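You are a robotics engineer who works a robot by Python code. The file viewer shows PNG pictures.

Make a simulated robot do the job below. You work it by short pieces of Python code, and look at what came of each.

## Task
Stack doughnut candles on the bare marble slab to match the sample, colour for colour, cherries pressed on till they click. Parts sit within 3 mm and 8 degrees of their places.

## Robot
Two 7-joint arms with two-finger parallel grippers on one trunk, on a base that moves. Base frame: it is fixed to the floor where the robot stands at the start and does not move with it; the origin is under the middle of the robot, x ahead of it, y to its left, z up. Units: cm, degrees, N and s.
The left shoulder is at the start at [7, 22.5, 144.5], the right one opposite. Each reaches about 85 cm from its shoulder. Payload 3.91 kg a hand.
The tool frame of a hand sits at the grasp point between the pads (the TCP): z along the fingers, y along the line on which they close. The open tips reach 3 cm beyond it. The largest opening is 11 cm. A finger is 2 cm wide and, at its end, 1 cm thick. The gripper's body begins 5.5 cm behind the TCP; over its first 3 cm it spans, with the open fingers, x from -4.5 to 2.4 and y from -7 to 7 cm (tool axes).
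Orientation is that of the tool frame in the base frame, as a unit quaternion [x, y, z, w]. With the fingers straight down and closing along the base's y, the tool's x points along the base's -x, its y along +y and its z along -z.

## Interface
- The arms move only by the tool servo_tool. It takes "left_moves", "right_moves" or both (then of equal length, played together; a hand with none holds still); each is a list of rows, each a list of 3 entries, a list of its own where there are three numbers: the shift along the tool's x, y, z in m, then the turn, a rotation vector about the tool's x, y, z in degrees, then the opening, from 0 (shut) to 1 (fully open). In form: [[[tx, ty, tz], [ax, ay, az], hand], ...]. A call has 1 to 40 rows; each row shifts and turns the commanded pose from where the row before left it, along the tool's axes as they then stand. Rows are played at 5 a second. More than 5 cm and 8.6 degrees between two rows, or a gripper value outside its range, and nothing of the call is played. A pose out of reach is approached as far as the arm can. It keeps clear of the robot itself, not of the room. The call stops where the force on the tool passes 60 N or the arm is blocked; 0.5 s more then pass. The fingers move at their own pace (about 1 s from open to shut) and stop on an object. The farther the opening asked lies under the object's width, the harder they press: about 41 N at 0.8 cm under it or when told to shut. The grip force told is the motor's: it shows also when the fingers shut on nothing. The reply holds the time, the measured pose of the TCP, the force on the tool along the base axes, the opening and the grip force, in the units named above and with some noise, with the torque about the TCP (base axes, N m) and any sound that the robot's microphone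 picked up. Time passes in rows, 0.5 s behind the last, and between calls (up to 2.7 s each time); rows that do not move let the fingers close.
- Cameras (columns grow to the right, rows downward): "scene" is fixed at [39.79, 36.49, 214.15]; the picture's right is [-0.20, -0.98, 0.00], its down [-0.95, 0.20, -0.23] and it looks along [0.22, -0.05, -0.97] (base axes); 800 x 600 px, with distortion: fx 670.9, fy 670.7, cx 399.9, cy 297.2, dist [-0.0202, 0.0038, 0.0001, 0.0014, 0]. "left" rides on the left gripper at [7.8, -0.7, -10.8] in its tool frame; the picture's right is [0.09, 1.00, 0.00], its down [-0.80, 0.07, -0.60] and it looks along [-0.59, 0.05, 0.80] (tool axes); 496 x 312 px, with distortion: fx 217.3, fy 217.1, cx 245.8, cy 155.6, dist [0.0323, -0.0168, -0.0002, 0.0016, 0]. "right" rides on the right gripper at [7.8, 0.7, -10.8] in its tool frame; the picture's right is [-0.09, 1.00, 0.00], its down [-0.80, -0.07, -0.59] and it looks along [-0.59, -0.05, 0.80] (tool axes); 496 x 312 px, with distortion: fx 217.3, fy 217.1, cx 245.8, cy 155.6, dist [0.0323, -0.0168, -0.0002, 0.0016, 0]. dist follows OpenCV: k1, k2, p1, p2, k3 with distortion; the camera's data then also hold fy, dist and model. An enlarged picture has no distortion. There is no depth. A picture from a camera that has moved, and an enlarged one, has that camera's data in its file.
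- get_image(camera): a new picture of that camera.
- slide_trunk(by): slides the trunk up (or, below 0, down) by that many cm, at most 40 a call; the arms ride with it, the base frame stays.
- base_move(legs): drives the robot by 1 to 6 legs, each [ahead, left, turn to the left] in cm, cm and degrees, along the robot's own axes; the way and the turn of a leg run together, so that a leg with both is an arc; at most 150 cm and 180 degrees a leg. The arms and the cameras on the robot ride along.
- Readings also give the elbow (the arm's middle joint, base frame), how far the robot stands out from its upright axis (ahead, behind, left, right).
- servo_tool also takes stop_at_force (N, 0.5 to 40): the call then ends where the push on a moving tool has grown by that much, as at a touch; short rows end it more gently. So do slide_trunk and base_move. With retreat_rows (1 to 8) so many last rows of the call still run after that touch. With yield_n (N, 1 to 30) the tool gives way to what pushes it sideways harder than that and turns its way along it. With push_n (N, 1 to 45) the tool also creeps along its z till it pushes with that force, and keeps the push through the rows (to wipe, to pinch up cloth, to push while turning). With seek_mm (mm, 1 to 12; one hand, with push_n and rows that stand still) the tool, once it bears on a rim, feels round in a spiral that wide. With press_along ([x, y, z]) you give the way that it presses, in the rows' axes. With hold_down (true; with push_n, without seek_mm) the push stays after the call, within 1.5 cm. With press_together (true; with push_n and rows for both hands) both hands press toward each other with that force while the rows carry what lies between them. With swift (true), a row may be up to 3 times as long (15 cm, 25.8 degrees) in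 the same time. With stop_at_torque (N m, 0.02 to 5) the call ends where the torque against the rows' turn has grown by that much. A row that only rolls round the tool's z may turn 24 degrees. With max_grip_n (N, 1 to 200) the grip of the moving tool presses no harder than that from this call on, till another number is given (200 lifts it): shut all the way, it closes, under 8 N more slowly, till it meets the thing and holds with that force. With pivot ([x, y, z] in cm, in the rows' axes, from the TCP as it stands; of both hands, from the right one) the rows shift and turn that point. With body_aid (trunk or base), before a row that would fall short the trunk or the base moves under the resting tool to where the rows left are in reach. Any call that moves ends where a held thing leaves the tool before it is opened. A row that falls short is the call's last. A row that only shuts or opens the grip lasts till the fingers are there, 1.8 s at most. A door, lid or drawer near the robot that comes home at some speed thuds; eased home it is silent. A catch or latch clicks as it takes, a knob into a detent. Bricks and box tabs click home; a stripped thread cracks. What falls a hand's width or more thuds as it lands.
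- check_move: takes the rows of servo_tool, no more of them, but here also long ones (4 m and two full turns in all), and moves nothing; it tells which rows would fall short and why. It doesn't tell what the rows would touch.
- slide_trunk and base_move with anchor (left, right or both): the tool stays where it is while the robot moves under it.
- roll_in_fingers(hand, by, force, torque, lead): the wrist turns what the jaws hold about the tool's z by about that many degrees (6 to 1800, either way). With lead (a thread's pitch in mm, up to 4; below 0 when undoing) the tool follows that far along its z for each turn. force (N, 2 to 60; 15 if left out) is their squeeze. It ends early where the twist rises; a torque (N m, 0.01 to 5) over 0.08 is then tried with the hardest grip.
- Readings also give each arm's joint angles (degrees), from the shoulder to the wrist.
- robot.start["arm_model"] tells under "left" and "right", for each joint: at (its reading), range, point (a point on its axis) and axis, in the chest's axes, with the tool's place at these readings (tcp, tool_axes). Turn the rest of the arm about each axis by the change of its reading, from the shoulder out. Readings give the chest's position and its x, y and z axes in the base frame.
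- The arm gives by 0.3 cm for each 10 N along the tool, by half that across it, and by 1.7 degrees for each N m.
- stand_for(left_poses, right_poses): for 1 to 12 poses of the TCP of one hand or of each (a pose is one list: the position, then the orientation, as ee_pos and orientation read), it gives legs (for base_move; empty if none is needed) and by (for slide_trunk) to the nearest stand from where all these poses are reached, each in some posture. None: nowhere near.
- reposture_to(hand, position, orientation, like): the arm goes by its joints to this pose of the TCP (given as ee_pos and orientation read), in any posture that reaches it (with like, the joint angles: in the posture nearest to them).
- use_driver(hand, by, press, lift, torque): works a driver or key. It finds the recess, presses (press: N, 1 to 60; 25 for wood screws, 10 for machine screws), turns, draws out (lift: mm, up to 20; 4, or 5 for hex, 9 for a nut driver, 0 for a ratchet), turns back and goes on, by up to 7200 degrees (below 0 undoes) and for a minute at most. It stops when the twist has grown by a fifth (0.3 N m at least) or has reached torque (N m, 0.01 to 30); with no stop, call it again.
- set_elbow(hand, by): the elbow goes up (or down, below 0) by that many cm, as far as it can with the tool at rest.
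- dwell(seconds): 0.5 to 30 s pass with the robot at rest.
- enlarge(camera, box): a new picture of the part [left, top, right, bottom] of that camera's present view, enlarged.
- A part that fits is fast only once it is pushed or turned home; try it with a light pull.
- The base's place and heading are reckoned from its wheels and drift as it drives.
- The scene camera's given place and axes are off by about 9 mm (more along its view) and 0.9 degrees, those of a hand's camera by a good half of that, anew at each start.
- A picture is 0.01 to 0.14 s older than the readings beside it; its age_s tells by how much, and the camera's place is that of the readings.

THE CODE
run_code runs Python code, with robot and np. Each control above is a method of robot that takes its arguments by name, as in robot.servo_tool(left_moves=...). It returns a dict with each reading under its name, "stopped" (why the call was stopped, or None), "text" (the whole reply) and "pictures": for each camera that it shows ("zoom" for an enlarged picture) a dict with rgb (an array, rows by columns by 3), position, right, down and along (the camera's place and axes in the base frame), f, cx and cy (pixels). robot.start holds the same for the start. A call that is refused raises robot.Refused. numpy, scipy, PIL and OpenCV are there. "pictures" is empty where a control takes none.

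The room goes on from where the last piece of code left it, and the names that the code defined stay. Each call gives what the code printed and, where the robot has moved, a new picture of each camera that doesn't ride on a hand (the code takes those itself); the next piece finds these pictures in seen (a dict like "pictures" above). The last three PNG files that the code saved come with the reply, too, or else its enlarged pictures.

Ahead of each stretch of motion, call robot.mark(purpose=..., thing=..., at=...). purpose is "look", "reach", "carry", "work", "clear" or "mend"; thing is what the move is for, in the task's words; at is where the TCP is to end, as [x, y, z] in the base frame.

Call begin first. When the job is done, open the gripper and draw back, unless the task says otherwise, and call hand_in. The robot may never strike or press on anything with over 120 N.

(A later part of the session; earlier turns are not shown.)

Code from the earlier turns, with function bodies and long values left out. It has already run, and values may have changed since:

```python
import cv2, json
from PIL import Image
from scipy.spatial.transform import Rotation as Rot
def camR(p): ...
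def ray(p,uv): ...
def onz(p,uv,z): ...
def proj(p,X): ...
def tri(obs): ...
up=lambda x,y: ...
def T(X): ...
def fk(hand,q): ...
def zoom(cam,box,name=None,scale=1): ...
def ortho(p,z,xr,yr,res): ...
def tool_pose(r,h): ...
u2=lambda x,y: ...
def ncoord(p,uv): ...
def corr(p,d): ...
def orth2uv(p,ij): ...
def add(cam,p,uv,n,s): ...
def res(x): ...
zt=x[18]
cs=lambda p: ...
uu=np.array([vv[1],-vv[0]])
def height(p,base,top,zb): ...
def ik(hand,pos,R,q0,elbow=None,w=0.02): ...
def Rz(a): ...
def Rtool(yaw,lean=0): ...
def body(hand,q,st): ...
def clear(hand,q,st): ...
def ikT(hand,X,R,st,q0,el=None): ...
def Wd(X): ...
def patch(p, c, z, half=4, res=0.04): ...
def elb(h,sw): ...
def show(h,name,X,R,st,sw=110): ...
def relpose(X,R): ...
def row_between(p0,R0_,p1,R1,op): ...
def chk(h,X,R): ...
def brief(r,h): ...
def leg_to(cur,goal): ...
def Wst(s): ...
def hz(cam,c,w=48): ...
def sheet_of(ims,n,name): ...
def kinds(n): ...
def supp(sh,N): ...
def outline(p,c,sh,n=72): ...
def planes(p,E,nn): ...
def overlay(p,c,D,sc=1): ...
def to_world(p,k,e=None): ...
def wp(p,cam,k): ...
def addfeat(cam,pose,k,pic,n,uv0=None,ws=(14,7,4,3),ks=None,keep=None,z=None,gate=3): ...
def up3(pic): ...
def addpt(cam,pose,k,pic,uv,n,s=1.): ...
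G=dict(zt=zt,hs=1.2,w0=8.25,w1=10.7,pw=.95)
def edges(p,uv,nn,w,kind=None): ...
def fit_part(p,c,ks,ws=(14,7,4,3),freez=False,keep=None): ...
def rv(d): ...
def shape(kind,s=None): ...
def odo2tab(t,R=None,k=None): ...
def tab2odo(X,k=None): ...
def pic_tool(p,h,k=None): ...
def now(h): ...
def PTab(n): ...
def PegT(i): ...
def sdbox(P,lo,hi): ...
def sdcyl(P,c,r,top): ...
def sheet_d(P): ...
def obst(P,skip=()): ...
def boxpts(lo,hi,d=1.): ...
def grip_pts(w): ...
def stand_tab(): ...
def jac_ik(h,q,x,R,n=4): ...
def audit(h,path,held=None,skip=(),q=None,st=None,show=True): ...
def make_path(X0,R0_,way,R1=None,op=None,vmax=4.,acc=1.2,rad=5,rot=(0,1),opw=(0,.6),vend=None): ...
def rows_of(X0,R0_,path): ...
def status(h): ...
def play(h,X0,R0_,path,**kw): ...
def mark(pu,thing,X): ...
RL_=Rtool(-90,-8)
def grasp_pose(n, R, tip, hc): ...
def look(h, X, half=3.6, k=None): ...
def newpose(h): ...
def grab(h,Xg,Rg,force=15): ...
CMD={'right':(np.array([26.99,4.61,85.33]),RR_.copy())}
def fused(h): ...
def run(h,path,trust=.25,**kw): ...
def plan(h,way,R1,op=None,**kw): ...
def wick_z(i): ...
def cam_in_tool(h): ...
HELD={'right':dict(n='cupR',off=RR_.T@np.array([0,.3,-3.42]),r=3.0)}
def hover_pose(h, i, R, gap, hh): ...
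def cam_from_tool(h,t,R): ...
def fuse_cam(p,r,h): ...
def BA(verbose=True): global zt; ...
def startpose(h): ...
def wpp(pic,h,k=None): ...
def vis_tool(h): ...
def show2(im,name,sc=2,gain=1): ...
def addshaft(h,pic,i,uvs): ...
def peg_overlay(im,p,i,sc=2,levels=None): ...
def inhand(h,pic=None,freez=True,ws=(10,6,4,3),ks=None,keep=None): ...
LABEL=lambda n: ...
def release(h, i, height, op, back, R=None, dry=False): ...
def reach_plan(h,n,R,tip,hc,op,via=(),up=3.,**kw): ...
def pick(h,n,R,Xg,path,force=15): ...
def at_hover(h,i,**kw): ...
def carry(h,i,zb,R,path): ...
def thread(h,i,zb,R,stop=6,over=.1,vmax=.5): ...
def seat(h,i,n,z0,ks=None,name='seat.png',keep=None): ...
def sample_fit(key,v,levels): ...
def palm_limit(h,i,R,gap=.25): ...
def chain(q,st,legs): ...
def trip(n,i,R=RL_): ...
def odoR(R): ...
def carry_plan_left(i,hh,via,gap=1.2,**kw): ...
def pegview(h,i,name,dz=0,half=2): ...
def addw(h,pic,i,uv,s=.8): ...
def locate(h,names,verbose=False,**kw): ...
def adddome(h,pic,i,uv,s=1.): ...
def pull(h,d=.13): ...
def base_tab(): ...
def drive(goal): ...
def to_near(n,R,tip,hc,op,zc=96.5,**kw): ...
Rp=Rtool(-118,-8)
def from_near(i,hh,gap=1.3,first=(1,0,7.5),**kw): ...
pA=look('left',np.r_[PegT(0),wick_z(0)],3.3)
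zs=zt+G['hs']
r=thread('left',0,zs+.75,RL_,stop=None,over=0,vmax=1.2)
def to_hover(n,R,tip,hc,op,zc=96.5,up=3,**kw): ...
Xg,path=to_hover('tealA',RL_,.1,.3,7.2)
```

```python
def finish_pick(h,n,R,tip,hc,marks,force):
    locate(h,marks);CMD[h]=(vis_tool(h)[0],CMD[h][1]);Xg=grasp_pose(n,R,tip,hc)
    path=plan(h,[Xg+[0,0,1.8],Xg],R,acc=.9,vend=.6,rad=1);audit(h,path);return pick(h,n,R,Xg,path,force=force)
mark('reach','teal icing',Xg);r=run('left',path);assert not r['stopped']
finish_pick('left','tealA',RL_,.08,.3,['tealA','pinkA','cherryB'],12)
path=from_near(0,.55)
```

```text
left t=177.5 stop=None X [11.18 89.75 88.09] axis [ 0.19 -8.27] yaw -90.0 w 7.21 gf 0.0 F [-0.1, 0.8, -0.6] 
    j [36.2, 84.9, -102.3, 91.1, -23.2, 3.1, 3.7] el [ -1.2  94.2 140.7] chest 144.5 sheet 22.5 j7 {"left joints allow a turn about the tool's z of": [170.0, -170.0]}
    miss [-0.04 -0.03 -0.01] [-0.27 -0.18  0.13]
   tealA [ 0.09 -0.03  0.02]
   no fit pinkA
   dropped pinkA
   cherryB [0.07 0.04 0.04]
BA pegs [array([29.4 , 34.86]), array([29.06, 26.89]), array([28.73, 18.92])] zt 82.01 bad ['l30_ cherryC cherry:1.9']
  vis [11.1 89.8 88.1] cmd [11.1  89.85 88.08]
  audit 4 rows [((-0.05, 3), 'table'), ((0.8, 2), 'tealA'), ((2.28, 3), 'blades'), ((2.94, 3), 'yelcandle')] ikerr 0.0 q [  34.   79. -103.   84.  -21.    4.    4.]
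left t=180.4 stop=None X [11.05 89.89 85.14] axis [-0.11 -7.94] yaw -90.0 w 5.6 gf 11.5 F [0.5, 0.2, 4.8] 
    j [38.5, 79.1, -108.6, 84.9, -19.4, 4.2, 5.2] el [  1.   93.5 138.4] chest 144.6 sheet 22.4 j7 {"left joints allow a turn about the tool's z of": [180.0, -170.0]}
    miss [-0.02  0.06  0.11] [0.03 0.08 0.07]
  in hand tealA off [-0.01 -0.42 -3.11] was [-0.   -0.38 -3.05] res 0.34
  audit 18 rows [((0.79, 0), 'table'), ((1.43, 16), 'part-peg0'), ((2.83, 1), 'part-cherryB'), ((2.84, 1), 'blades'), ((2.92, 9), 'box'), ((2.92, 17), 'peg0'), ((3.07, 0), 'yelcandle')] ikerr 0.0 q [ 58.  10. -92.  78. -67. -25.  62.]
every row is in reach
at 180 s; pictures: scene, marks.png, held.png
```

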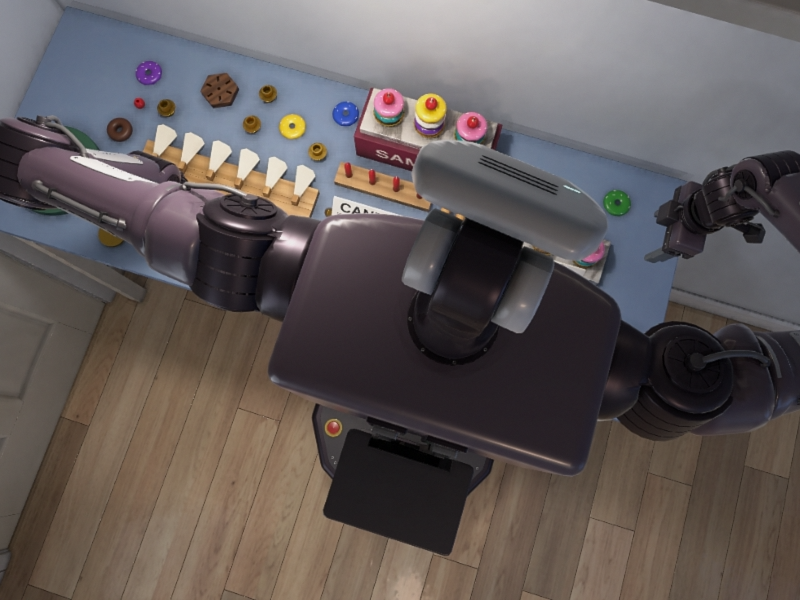

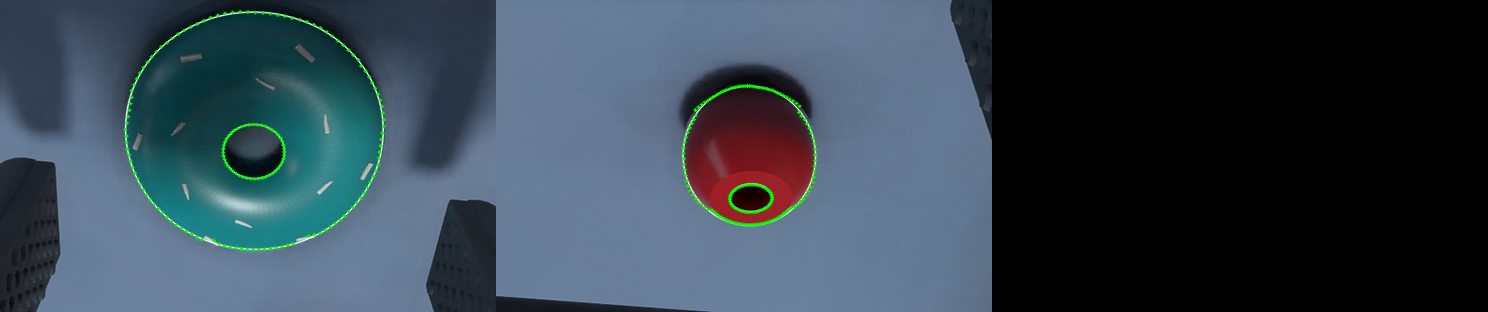

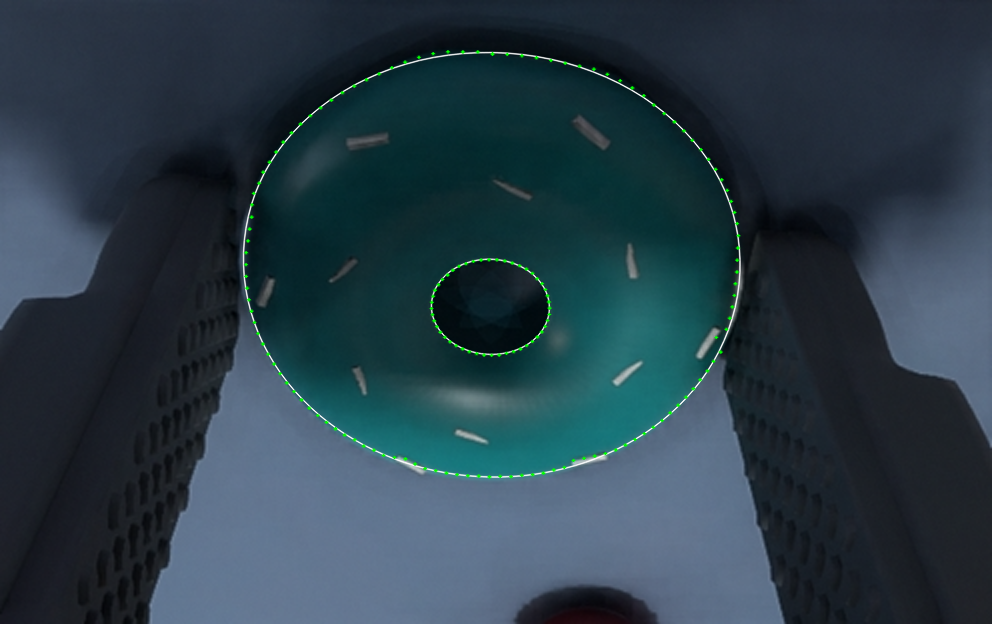

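```python
carry('left',0,zs+1.92,RL_,path)
locate('left',['white']);pA=look('left',np.r_[PegT(0),wick_z(0)],3.3);p=at_hover('left',0,pic=pA)
```

```text
left t=185.1 stop=None X [29.25 36.89 96.2 ] axis [ 0.01 -7.94] yaw -90.0 w 5.6 gf 10.5 F [-0.7, 1.0, -0.3] 
    j [58.8, 10.6, -92.4, 80.3, -67.5, -25.5, 63.1] el [ 22.1  68.2 128.9] chest 144.3 sheet 4.2 palm {"left joints allow a turn about the tool's z of": [270.0, -160.0]}
    miss [-0.09  0.17 -0.14] [0.04 0.02 0.02]
   white [-0.03  0.09  0.2 ]
BA pegs [array([29.4 , 34.86]), array([29.06, 26.89]), array([28.73, 18.92])] zt 82.01 bad ['l30_ cherryC cherry:1.9']
  vis [29.22 36.86 96.16] cmd [29.3  36.72 96.3 ]
  in hand tealA off [-0.01 -0.41 -3.08] was [-0.01 -0.42 -3.11] res 0.55
at 185 s; pictures: scene, marks.png, held.png
```

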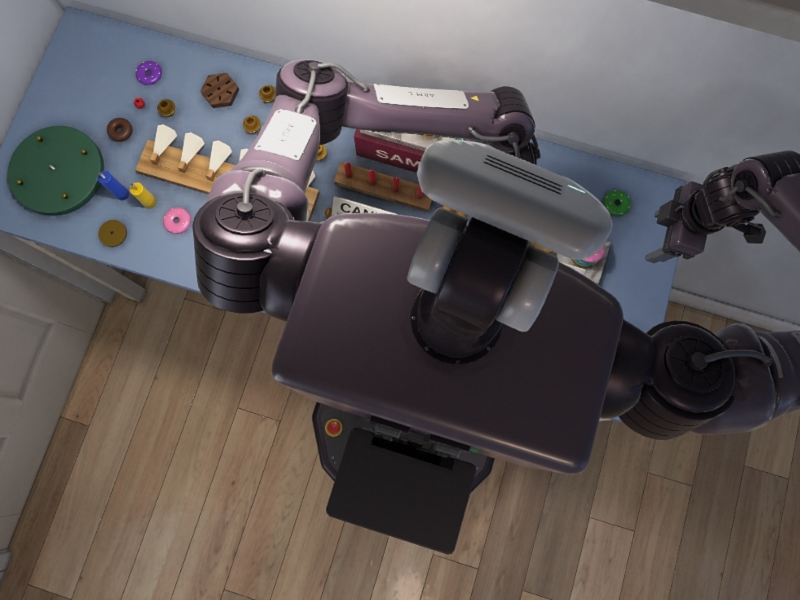

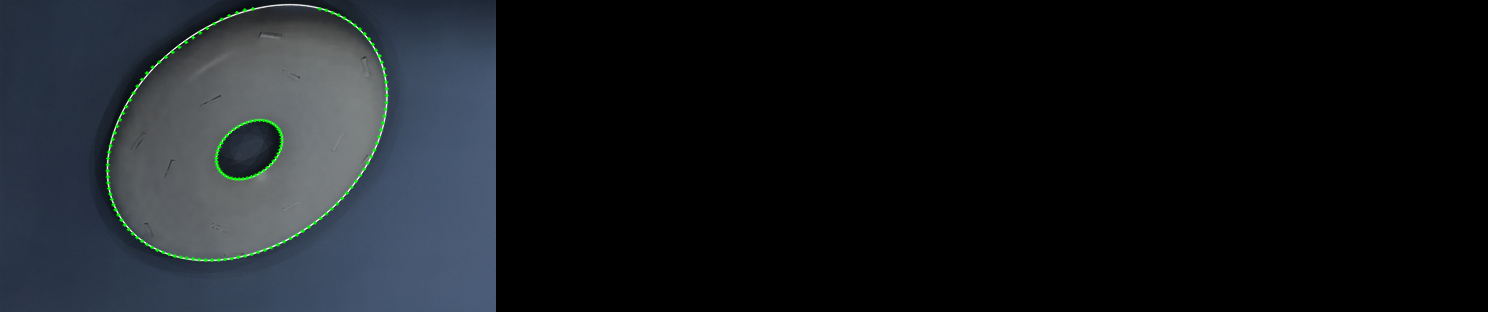

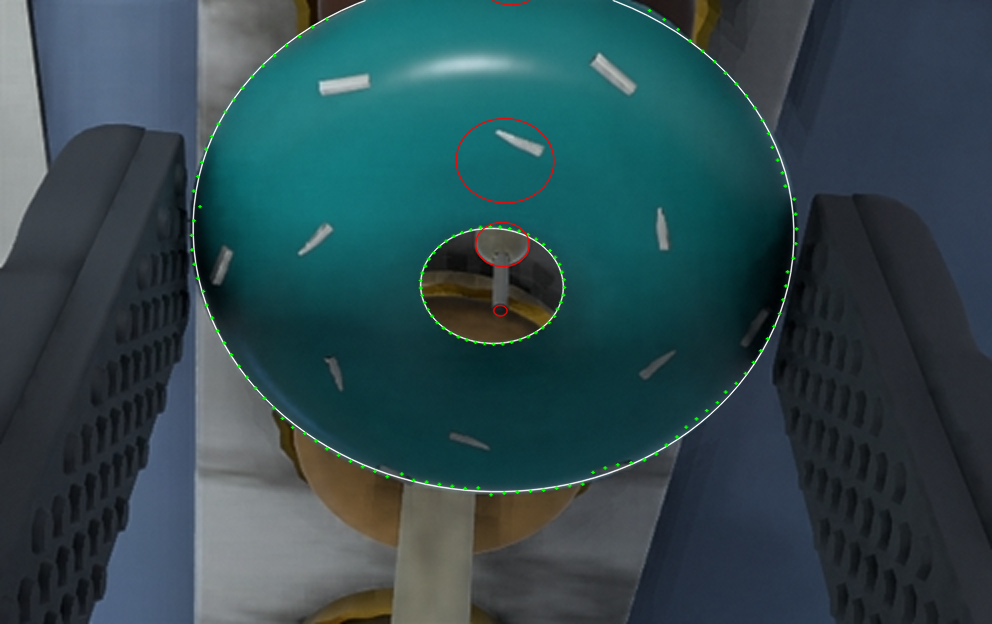

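```python
zs=zt+G['hs']
r=thread('left',0,zs+1.92,RL_,stop=4,over=0.03)
assert abs(CMD['left'][0][2]+(RL_@HELD['left']['off'])[2]-zs-1.92)<.3
release('left',0,2.85,7.0,[[0,0,2],[0,3,4.6]])
locate('left',['white']);p=seat('left',0,'teal',1.9)
R12=Rtool(-90,-12)
CMD['left']=(vis_tool('left')[0],CMD['left'][1])
Xg=grasp_pose('plainA',R12,.55,1.0)
path=plan('left',[[29,46,96.3],[29,74,96.3],[16,73.5,93],Xg+[0,.3,3.5],Xg],R12,6.8/11,rad=[4,8,3,1.5],vmax=4.8,vend=.7,rot=(.3,.7));audit('left',path)
print(robot.check_move(left_moves=rows_of(*CMD['left'],path))['text'])
```

```text
audit 18 rows [((-0.21, 17), 'stack0'), ((2.08, 17), 'slab'), ((2.19, 17), 'peg0')] ikerr 0.0 q [ 53.   4. -98.  64. -56. -23.  53.]
left t=188.3 stop=stopped in row 14 (left hand): the force on the tool changed by as much as was asked; the commanded pose now lies on the row's line, as far along as the tool got X [29.41 35.16 91.53] axis [ 0.09 -7.8 ] yaw -90.0 w 5.6 gf 10.7 F [-0.3, 1.2, -0.3] 
    j [55.3, 5.3, -95.2, 69.4, -60.9, -25.1, 56.7] el [ 21.   65.6 127.1] chest 144.3 sheet 5.3 j6 {"left joints allow a turn about the tool's z of": [270.0, -210.0], 'stopped in row 14 (left hand)': "the force on the tool changed by as much as was asked; the commanded pose now lies on the row's line, as far along as the tool got"}
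    miss [ 0.04 -0.09  2.66] [ 0.15 -0.04  0.11]
  bottom at [29.44 34.77  4.55] wanted 1.9200000000000017
Traceback (most recent call last):
  File "code94", line 4, in <module>
    assert abs(CMD['left'][0][2]+(RL_@HELD['left']['off'])[2]-zs-1.92)<.3
           ^^^^^^^^^^^^^^^^^^^^^^^^^^^^^^^^^^^^^^^^^^^^^^^^^^^^^^^^^^^^^^
AssertionError
at 188 s; pictures: scene, seat.png
```

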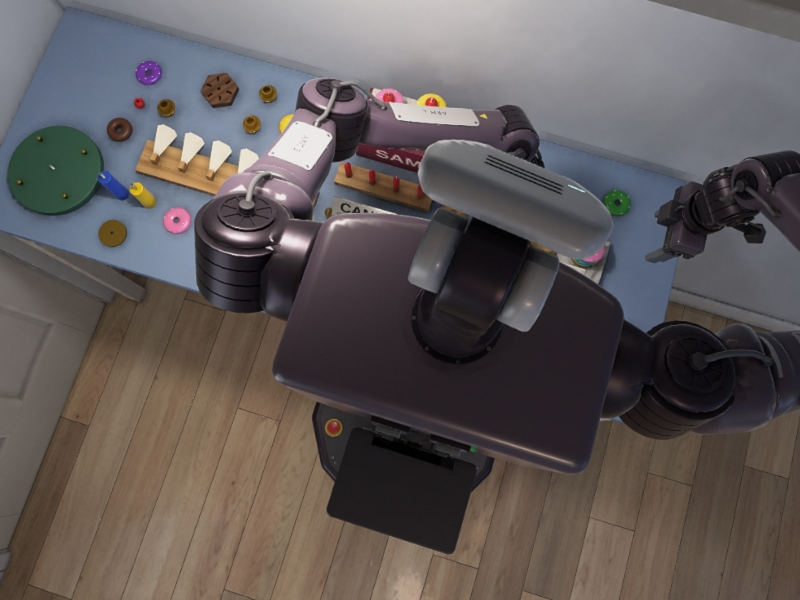

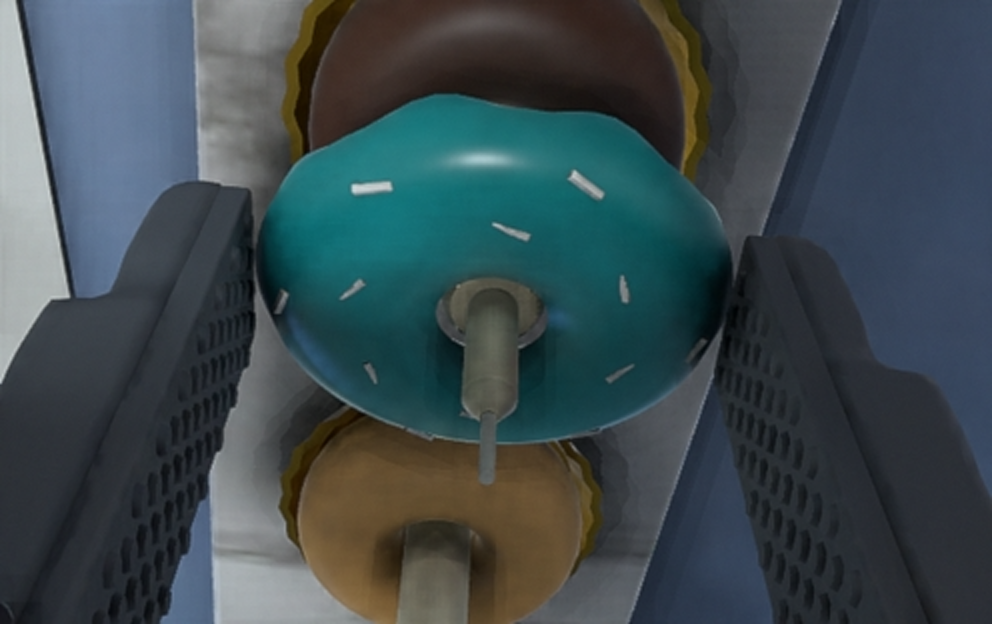

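```python
locate('left',['white'])
X,R=vis_tool('left');c0=X+R@HELD['left']['off'];pic=look('left',c0+[0,0,.6],3.3);p=wpp(pic,'left');show2(pic['rgb'],'seat.png',2,1.3)
Image.fromarray(peg_overlay(cv2.resize(pic['rgb'],None,fx=2,fy=2,interpolation=cv2.INTER_CUBIC),p,0)).save('seat.png')
def tilted(p,c,al):
    Q=Rot.from_rotvec(np.r_[uu,0]*np.radians(-al)).as_matrix();q=dict(p);q['position']=Q@(p['position']-c)+c
    for a in ('right','down','along'): q[a]=Q@p[a]
    return q
best=[]
for al in range(8,34,2):
    q=tilted(p,Wd(c0),al);c,D,f=fit_part(q,Wd(c0),['icing'],ws=(16,10,5),freez=True);sc=np.mean(np.minimum(np.abs(f),4));best.append((sc,al,c,D,q))
    Q=Rot.from_rotvec(np.array([1,0,0])*np.radians(al)).as_matrix();print(al,round(sc,2),'hole',c0+Q@(T(c)-c0+[0,0,.55])-np.r_[PegT(0),zs])
sc,al,c,D,q=min(best,key=lambda b:b[0]);Image.fromarray(overlay(q,c,D+[('ihole',[],0)],2)).save('held.png');print(X,c0-[0,0,zs])
```

```text
white [-0.05  0.03  0.16]
BA pegs [array([29.4 , 34.86]), array([29.06, 26.89]), array([28.73, 18.92])] zt 82.01 bad ['l30_ cherryC cherry:1.9']
  vis [29.41 35.16 91.5 ] cmd [29.45 35.18 91.54]
8 1.66 hole [-0.03 -0.43  4.63]
10 1.32 hole [-0.02 -0.3   4.85]
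12 1.1 hole [-0.01 -0.24  4.99]
14 1.25 hole [-0.01 -0.19  5.08]
16 1.91 hole [-0.02 -0.12  5.18]
18 2.37 hole [-0.04  0.01  5.38]
20 2.64 hole [-0.07  0.18  5.62]
22 2.44 hole [-0.01 -0.15  5.36]
24 2.4 hole [-0.01 -0.11  5.46]
26 2.23 hole [ 0.01 -0.67  4.94]
28 2.48 hole [-0.04 -0.44  5.23]
30 2.47 hole [-0.01 -0.28  5.39]
32 2.38 hole [-0.03 -0.14  5.53]
[29.41 35.16 91.5 ] [29.4  34.76  4.51]
at 188 s; pictures: marks.png, seat.png, held.png
```

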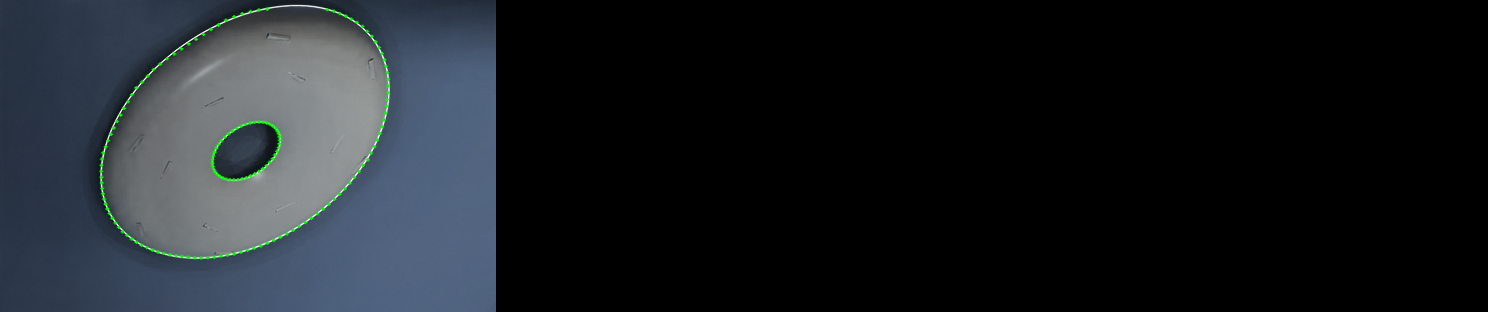

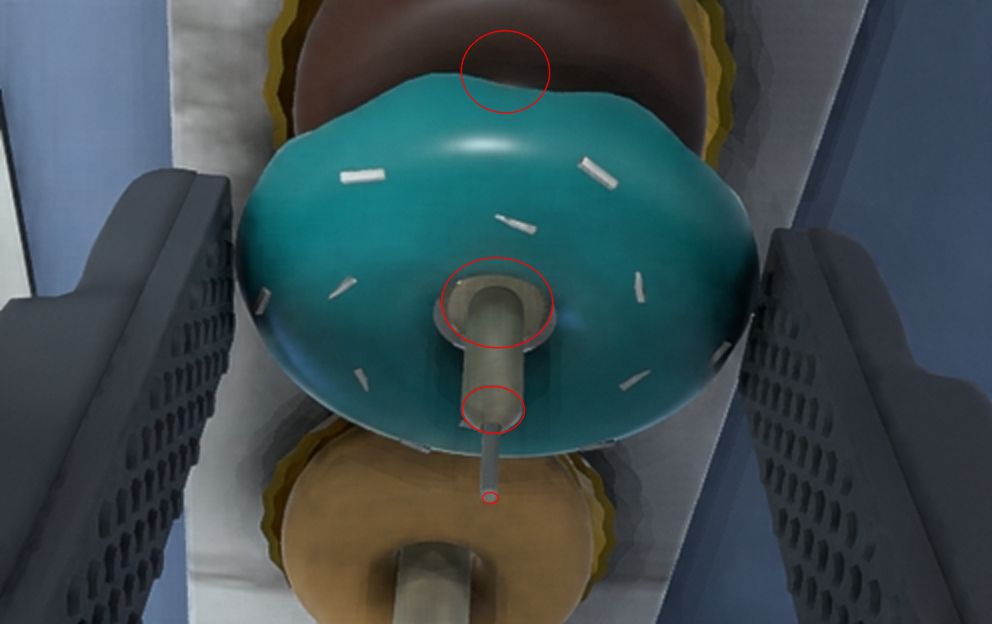

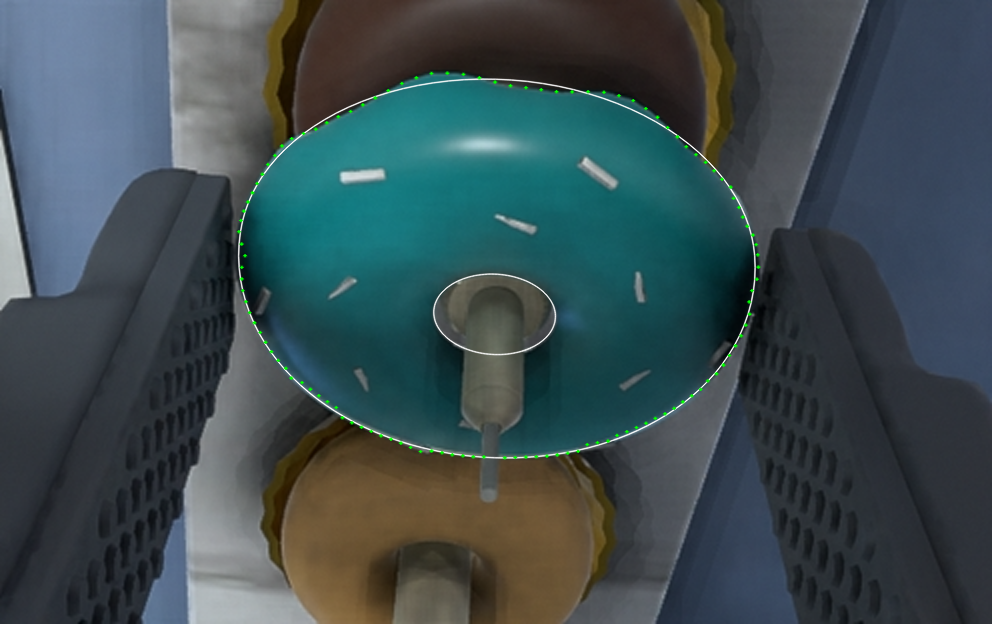

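```python
hole=np.r_[PegT(0)+[-.01,-.22],zs+5.02];X,R=vis_tool('left');R=RL_
hl=R.T@(hole-X);R1=Rot.from_euler('x',-12.5,degrees=True).as_matrix()@R
HELD['left']['off']=hl-R1.T@np.array([0,0,.55]);tgt=np.r_[PegT(0),zs+5.65]
CMD['left']=(X,CMD['left'][1]);P_=[]
for t,dz in ((.15,.5),(.45,.85),(.8,1),(1,1)):
    Rt=Rot.from_euler('x',-12.5*t,degrees=True).as_matrix()@R;h_=hole+(tgt-hole)*[t,t,dz];P_.append((h_-Rt@hl,Rt,0.))
audit('left',[(a,b,.51) for a,b,_ in P_]+[(P_[-1][0]-[0,0,3.2],R1,.65)])
mark('mend','teal icing: level it and recentre on the peg',P_[-1][0]);run('left',P_)
locate('left',['white']);pA=look('left',tgt,3.3);p=at_hover('left',0,pic=pA)
X,R=vis_tool('left');print('hole',X+R@HELD['left']['off']+[0,0,.55]-np.r_[PegT(0),zs])
```

```text
audit 5 rows [((0.56, 4), 'stack0'), ((1.92, 4), 'slab'), ((2.19, 3), 'peg0'), ((2.35, 4), 'box')] ikerr 0.0 q [ 50.  14. -95.  72. -45. -17.  45.]
left t=189.6 stop=None X [29.44 35.8  91.99] axis [ -0.03 -20.01] yaw -90.2 w 5.6 gf 10.8 F [-0.5, -0.1, 0.2] 
    j [52.6, 16.1, -93.3, 78.5, -49.1, -19.6, 48.8] el [ 20.1  70.9 126.4] chest 144.3 sheet 4.9 j6 {"left joints allow a turn about the tool's z of": [260.0, -200.0]}
    miss [ 0.01 -0.11  0.03] [ 0.06 -0.02 -0.18]
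   white [-0.01 -0.06  0.06]
BA pegs [array([29.4 , 34.86]), array([29.06, 26.89]), array([28.73, 18.92])] zt 82.02 bad ['l30_ cherryC cherry:1.9']
  vis [29.44 35.86 91.98] cmd [29.42 35.9  91.97]
  in hand tealA off [-0.02 -1.08 -2.95] was [-0.02 -1.06 -2.95] res 0.53
hole [ 0.01 -0.09  5.66]
at 190 s; pictures: scene, marks.png, held.png
```

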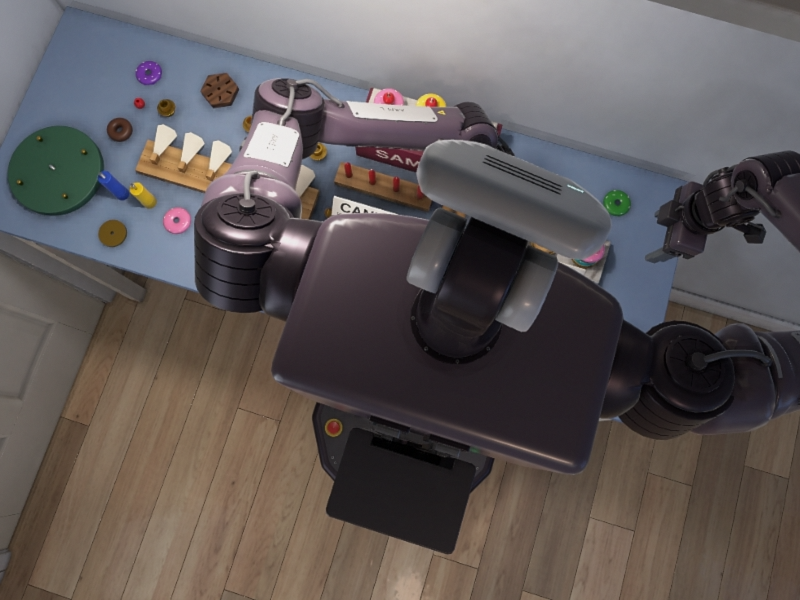

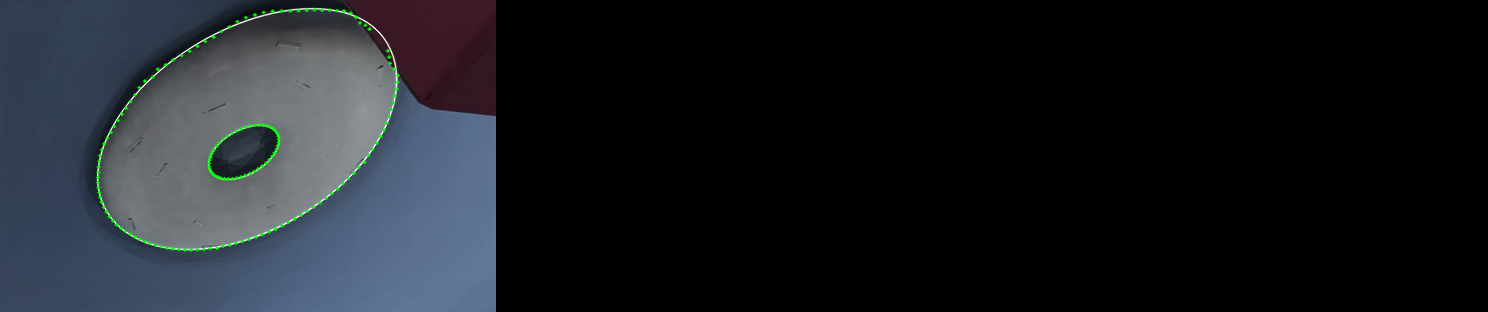

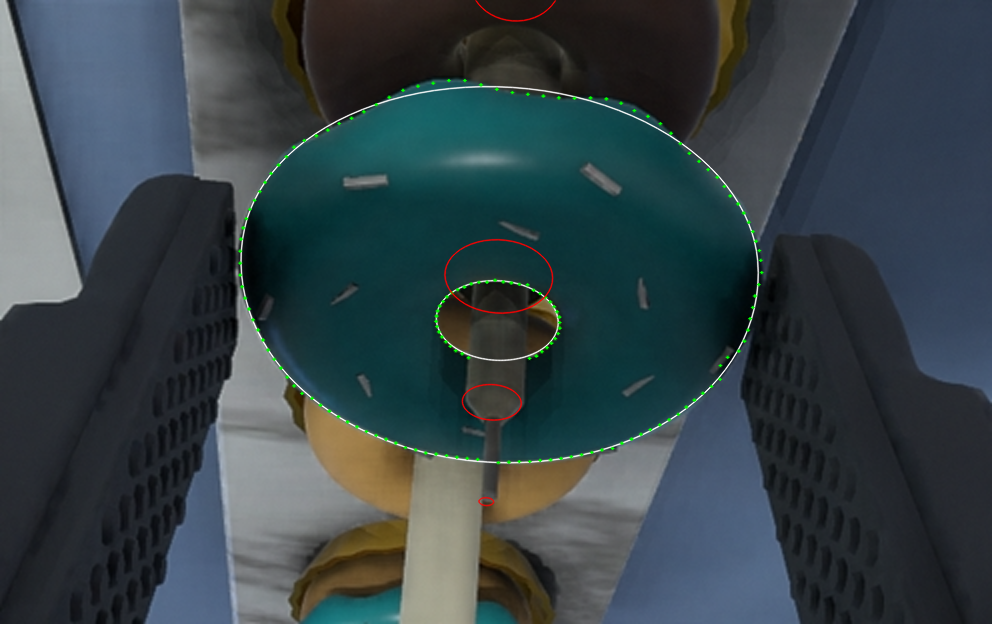

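```python
addw('left',pA,0,(490,499));addshaft('left',pA,1,[(408.5,520),(479,520),(403,590),(476,590)]);BA(False);zs=zt+G['hs']
X,R=vis_tool('left');print('hole',X+R@HELD['left']['off']+[0,0,.55]-np.r_[PegT(0),zs])
CMD['left']=(X,R1.copy());o=R1@HELD['left']['off'];end=np.r_[PegT(0),zs+1.9]-o
P_=[(np.r_[end[:2],X[2]-d],R1,0.) for d in (0,.1,.3,.55,.8)];P_+=make_path(P_[-1][0],R1,[end],R1,(0,0),vmax=.5,acc=.5,vend=.4)
mark('carry','teal icing onto the left peg',end);r=run('left',P_,stop_at_force=3);print('bottom',CMD['left'][0]+o-np.r_[PegT(0),zs])
startpose('left');pic=look('left',CMD['left'][0]+o+[0,0,.6],3.6);show2(pic['rgb'],'seat.png')
```

```text
BA pegs [array([29.4 , 34.87]), array([29.06, 26.89]), array([28.73, 18.92])] zt 82.02 bad ['l30_ cherryC cherry:1.9']
hole [-0.02 -0.07  5.69]
left t=192.1 stop=None X [29.32 35.83 88.77] axis [ -0.17 -19.97] yaw -90.3 w 5.6 gf 10.3 F [-0.5, -1.8, -0.5] 
    j [50.2, 14.1, -94.8, 72.4, -45.1, -18.0, 44.6] el [ 19.2  69.8 125.2] chest 144.3 sheet 4.8 j6 {"left joints allow a turn about the tool's z of": [260.0, -210.0]}
    miss [-0.06 -0.12  0.04] [ 0.04  0.   -0.18]
bottom [-0.01 -0.03  1.91]
at 192 s; pictures: scene, seat.png
```

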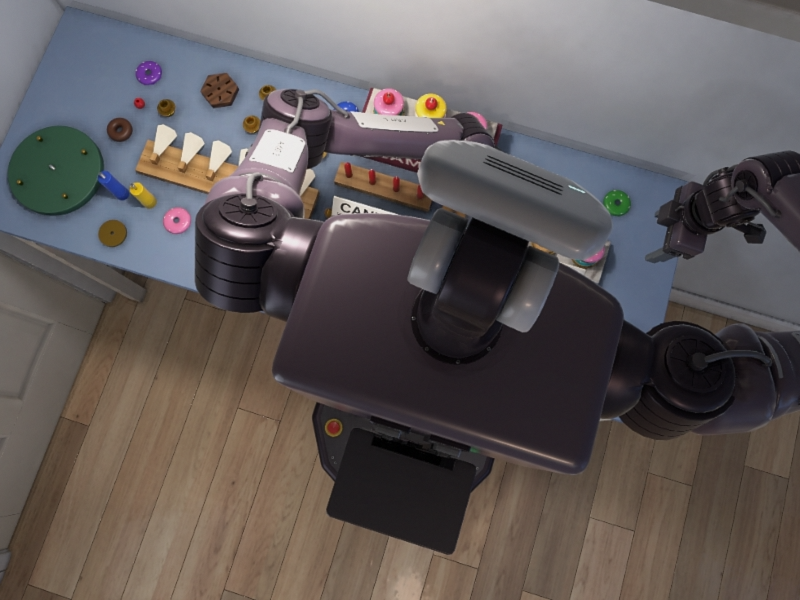

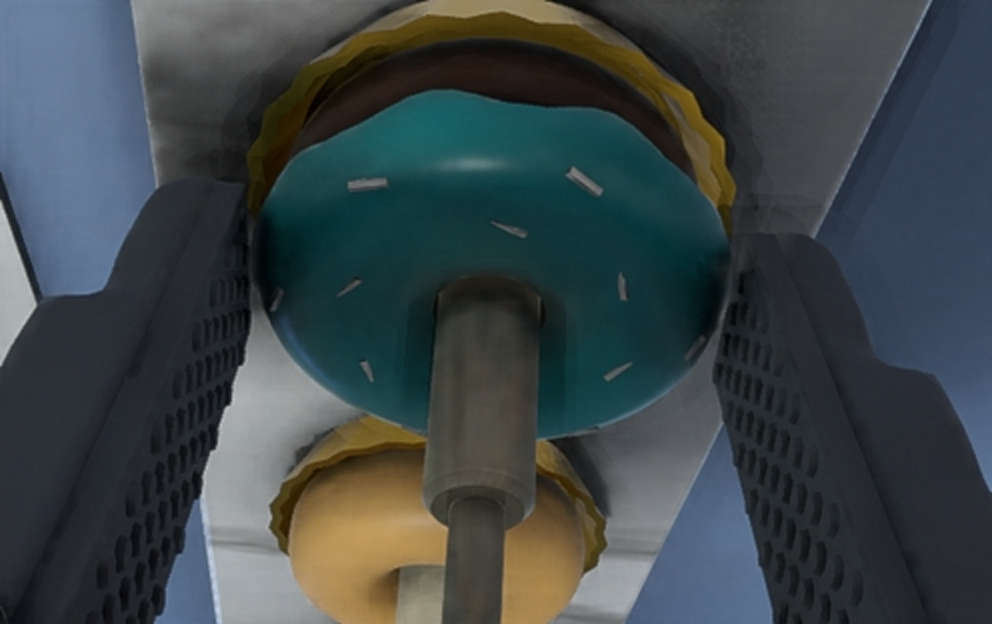

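```python
release('left',0,2.85,7.0,[[0,0,2],[0,3,4.6]])
locate('left',['white']);p=seat('left',0,'teal',1.9)
R12=Rtool(-90,-12)
CMD['left']=(vis_tool('left')[0],CMD['left'][1])
Xg=grasp_pose('plainA',R12,.55,1.0)
path=plan('left',[[29,46,96.3],[29,74,96.3],[16,73.5,93],Xg+[0,.3,3.5],Xg],R12,6.8/11,rad=[4,8,3,1.5],vmax=4.8,vend=.7,rot=(0,.5));audit('left',path)
print(robot.check_move(left_moves=rows_of(*CMD['left'],path))['text'])
```

```text
audit 6 rows [((0.49, 0), 'stack0'), ((1.94, 0), 'slab'), ((2.36, 0), 'box'), ((2.85, 0), 'peg0')] ikerr 0.0 q [ 53.  22. -92.  84. -50. -19.  48.]
left t=194.1 stop=None X [29.53 38.95 93.34] axis [ -0.17 -19.99] yaw -90.3 w 6.99 gf 0.0 F [-0.2, 0.4, 0.3] 
    j [53.9, 22.3, -92.8, 84.6, -50.4, -18.9, 49.3] el [ 19.7  73.9 127.4] chest 144.3 sheet 5.3 j6 {"left joints allow a turn about the tool's z of": [260.0, -190.0]}
    miss [ 0.13  0.09 -0.03] [ 0.11  0.02 -0.16]
   white [-0.04 -0.05  0.08]
BA pegs [array([29.4 , 34.87]), array([29.06, 26.89]), array([28.73, 18.92])] zt 82.02 bad ['l30_ cherryC cherry:1.9']
  vis [29.52 39.03 93.33] cmd [29.44 38.95 93.37]
  seat teal [0.02 0.01 1.77]
  audit 17 rows [((0.35, 16), 'table'), ((0.6, 14), 'plainA'), ((0.6, 16), 'blades'), ((1.43, 16), 'knob'), ((1.97, 1), 'box'), ((3.09, 13), 'sheet'), ((3.47, 10), 'bl76.5')] ikerr 0.0 q [  40.   67. -105.  100.  -25.  -15.   19.]
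every row is in reach
at 194 s; pictures: scene, marks.png, seat.png
```

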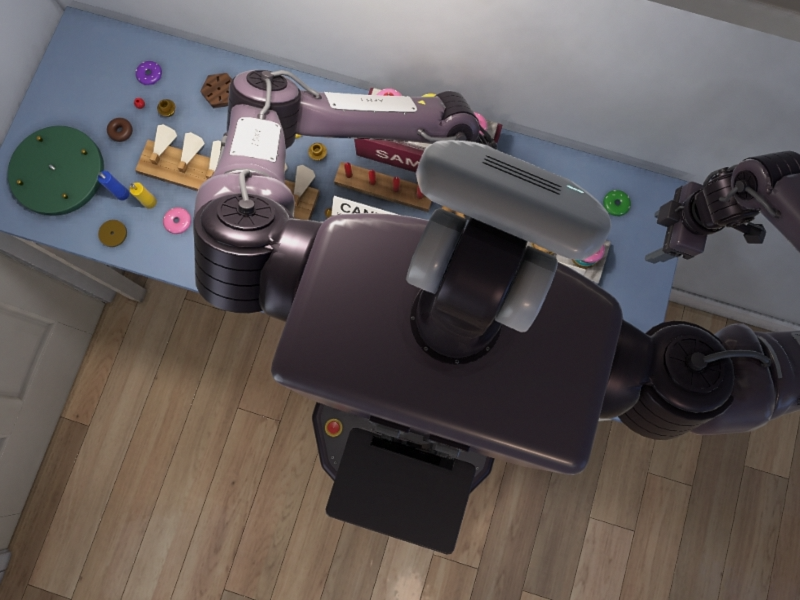

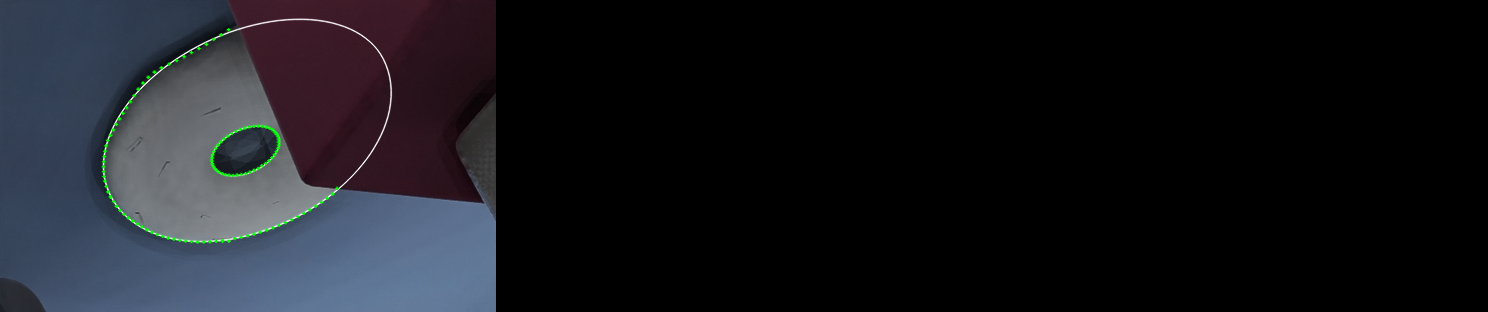

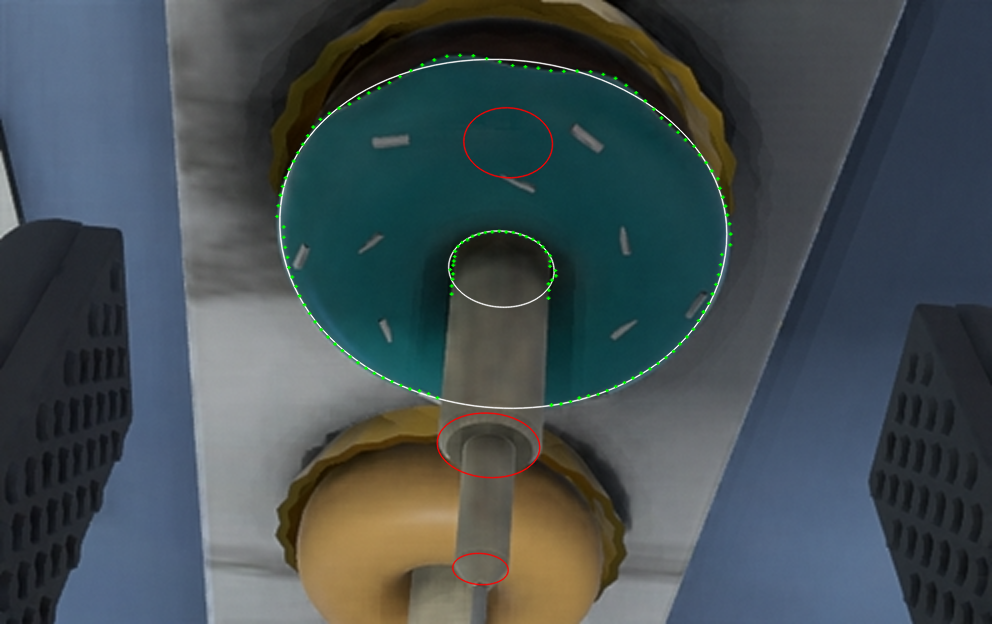

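```python
print(CMD['left'][0],Xg,len(path));print(np.array([p[0] for p in path]).round(1))
```

```text
[29.52 39.03 93.33] [14.6  70.42 85.5 ] 17
[[29.5 39.8 93.6]
 [29.3 41.5 94.4]
 [29.1 44.4 95.5]
 [29.  48.5 96.2]
 [29.  53.1 96.3]
 [29.  57.6 96.3]
 [29.  62.2 96.3]
 [29.  66.7 96.3]
 [27.9 71.1 96. ]
 [24.4 73.6 95.1]
 [20.2 73.7 94.1]
 [16.8 73.3 92.8]
 [15.2 71.9 90.7]
 [14.7 70.8 88.7]
 [14.6 70.5 87. ]
 [14.6 70.5 85.9]
 [14.6 70.4 85.5]]
at 194 s; pictures: none, as the robot has not moved
```

```python
r=pick('left','plainA',R12,Xg,path)
```

```text
left t=200.7 stop=None X [14.47 70.2  85.49] axis [ -0.22 -11.95] yaw -90.1 w 5.08 gf 12.3 F [0.3, -0.3, 0.4] 
    j [39.9, 67.3, -104.2, 101.0, -25.8, -15.6, 19.2] el [  5.1  91.4 133.8] chest 144.3 sheet 3.8 j7 {"left joints allow a turn about the tool's z of": [200.0, -160.0]}
    miss [-0.11 -0.14  0.03] [-0.03  0.19 -0.06]
  in hand plainA off [-0.03 -0.58 -3.49] was [-0.01 -0.53 -3.48] res 0.18
at 201 s; pictures: scene, held.png
```

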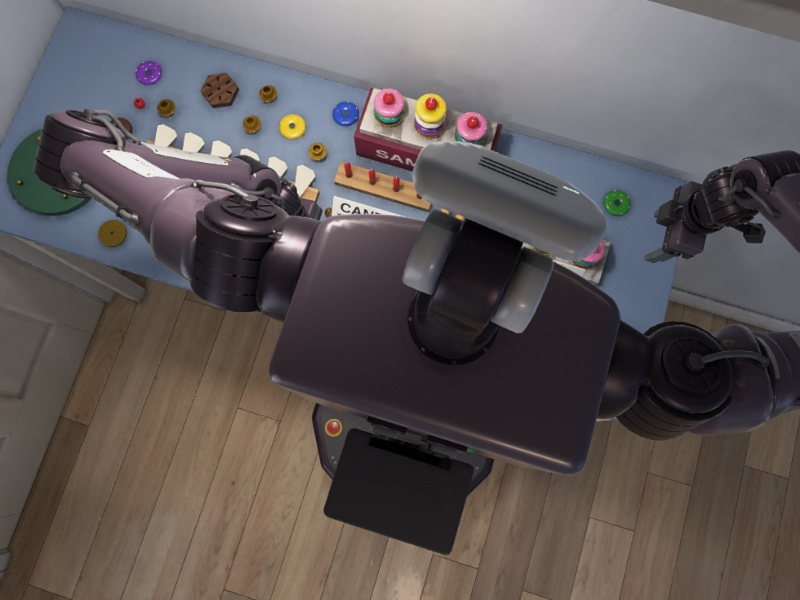

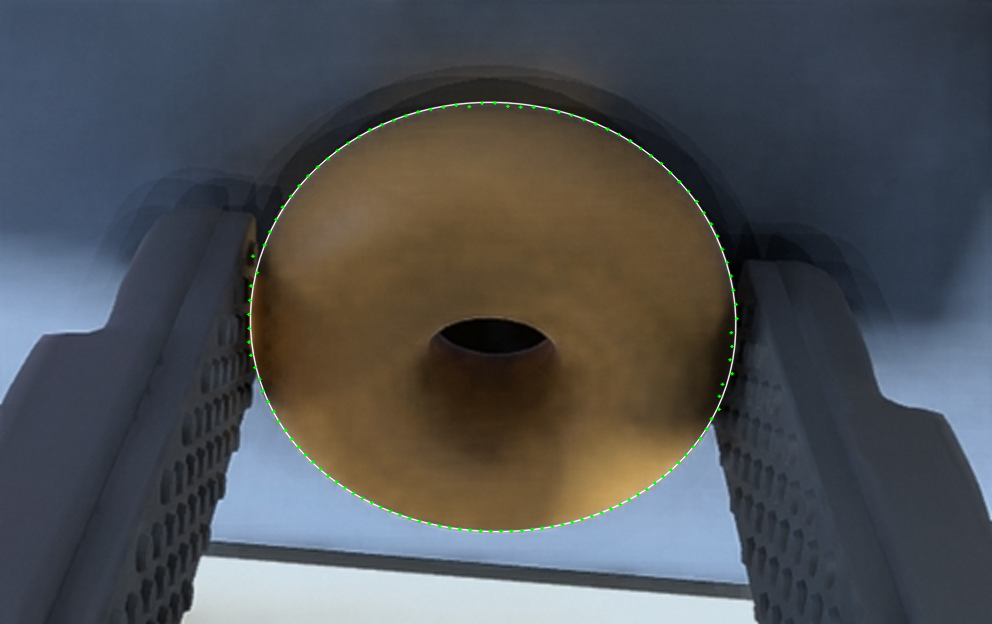

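```python
X0=CMD['left'][0];Xh=hover_pose('left',0,R12,1.3,1.0);print(Xh)
path=plan('left',[X0+[0,1,5],[16,74,93.5],[29.2,73.5,96.6],[29.2,Xh[1]+6,Xh[2]+.4],Xh],R12,rad=[3,4,8,4],vmax=4.8);audit('left',path,held=(HELD['left']['off'],HELD['left']['r']))
print(robot.check_move(left_moves=rows_of(*CMD['left'],path))['text'])
```

```text
[29.3  37.44 96.71]
  audit 16 rows [((0.59, 0), 'blades'), ((1.13, 0), 'table'), ((1.35, 14), 'part-peg0'), ((1.47, 1), 'part-blades'), ((2.06, 0), 'knob'), ((2.59, 0), 'part-prop'), ((3.27, 1), 'sheet')] ikerr 0.0 q [ 58.  15. -92.  83. -64. -23.  60.]
every row is in reach
at 201 s; pictures: scene
```

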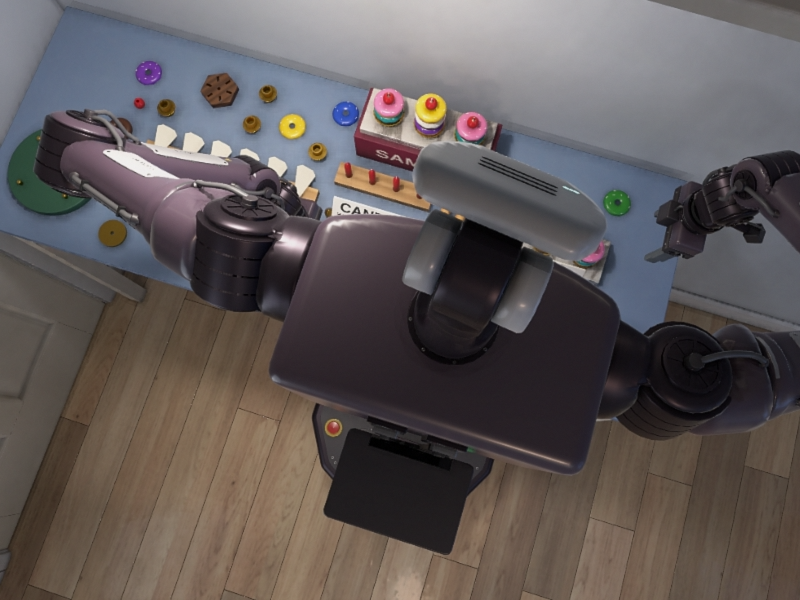

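```python
r=carry('left',0,zs+2.75,R12,path)
locate('left',['white']);p=at_hover('left',0);picw=pegview('left',0,'wick.png')
```

```text
left t=204.4 stop=None X [29.27 37.31 96.7 ] axis [ -0.15 -11.79] yaw -90.1 w 5.08 gf 12.0 F [0.5, 0.3, 0.1] 
    j [58.9, 14.7, -92.3, 84.1, -63.8, -23.3, 61.1] el [ 22.   70.3 129.2] chest 144.3 sheet 4.1 palm {"left joints allow a turn about the tool's z of": [270.0, -160.0]}
    miss [-0.05 -0.08  0.04] [ 0.13  0.17 -0.07]
   white [-0.1   0.07  0.19]
BA pegs [array([29.4 , 34.87]), array([29.06, 26.89]), array([28.73, 18.92])] zt 82.02 bad ['l30_ cherryC cherry:1.9']
  vis [29.27 37.33 96.73] cmd [29.29 37.42 96.72]
  in hand plainA off [-0.02 -0.59 -3.52] was [-0.03 -0.57 -3.5 ] res 0.27
at 204 s; pictures: scene, marks.png, held.png, wick.png
```

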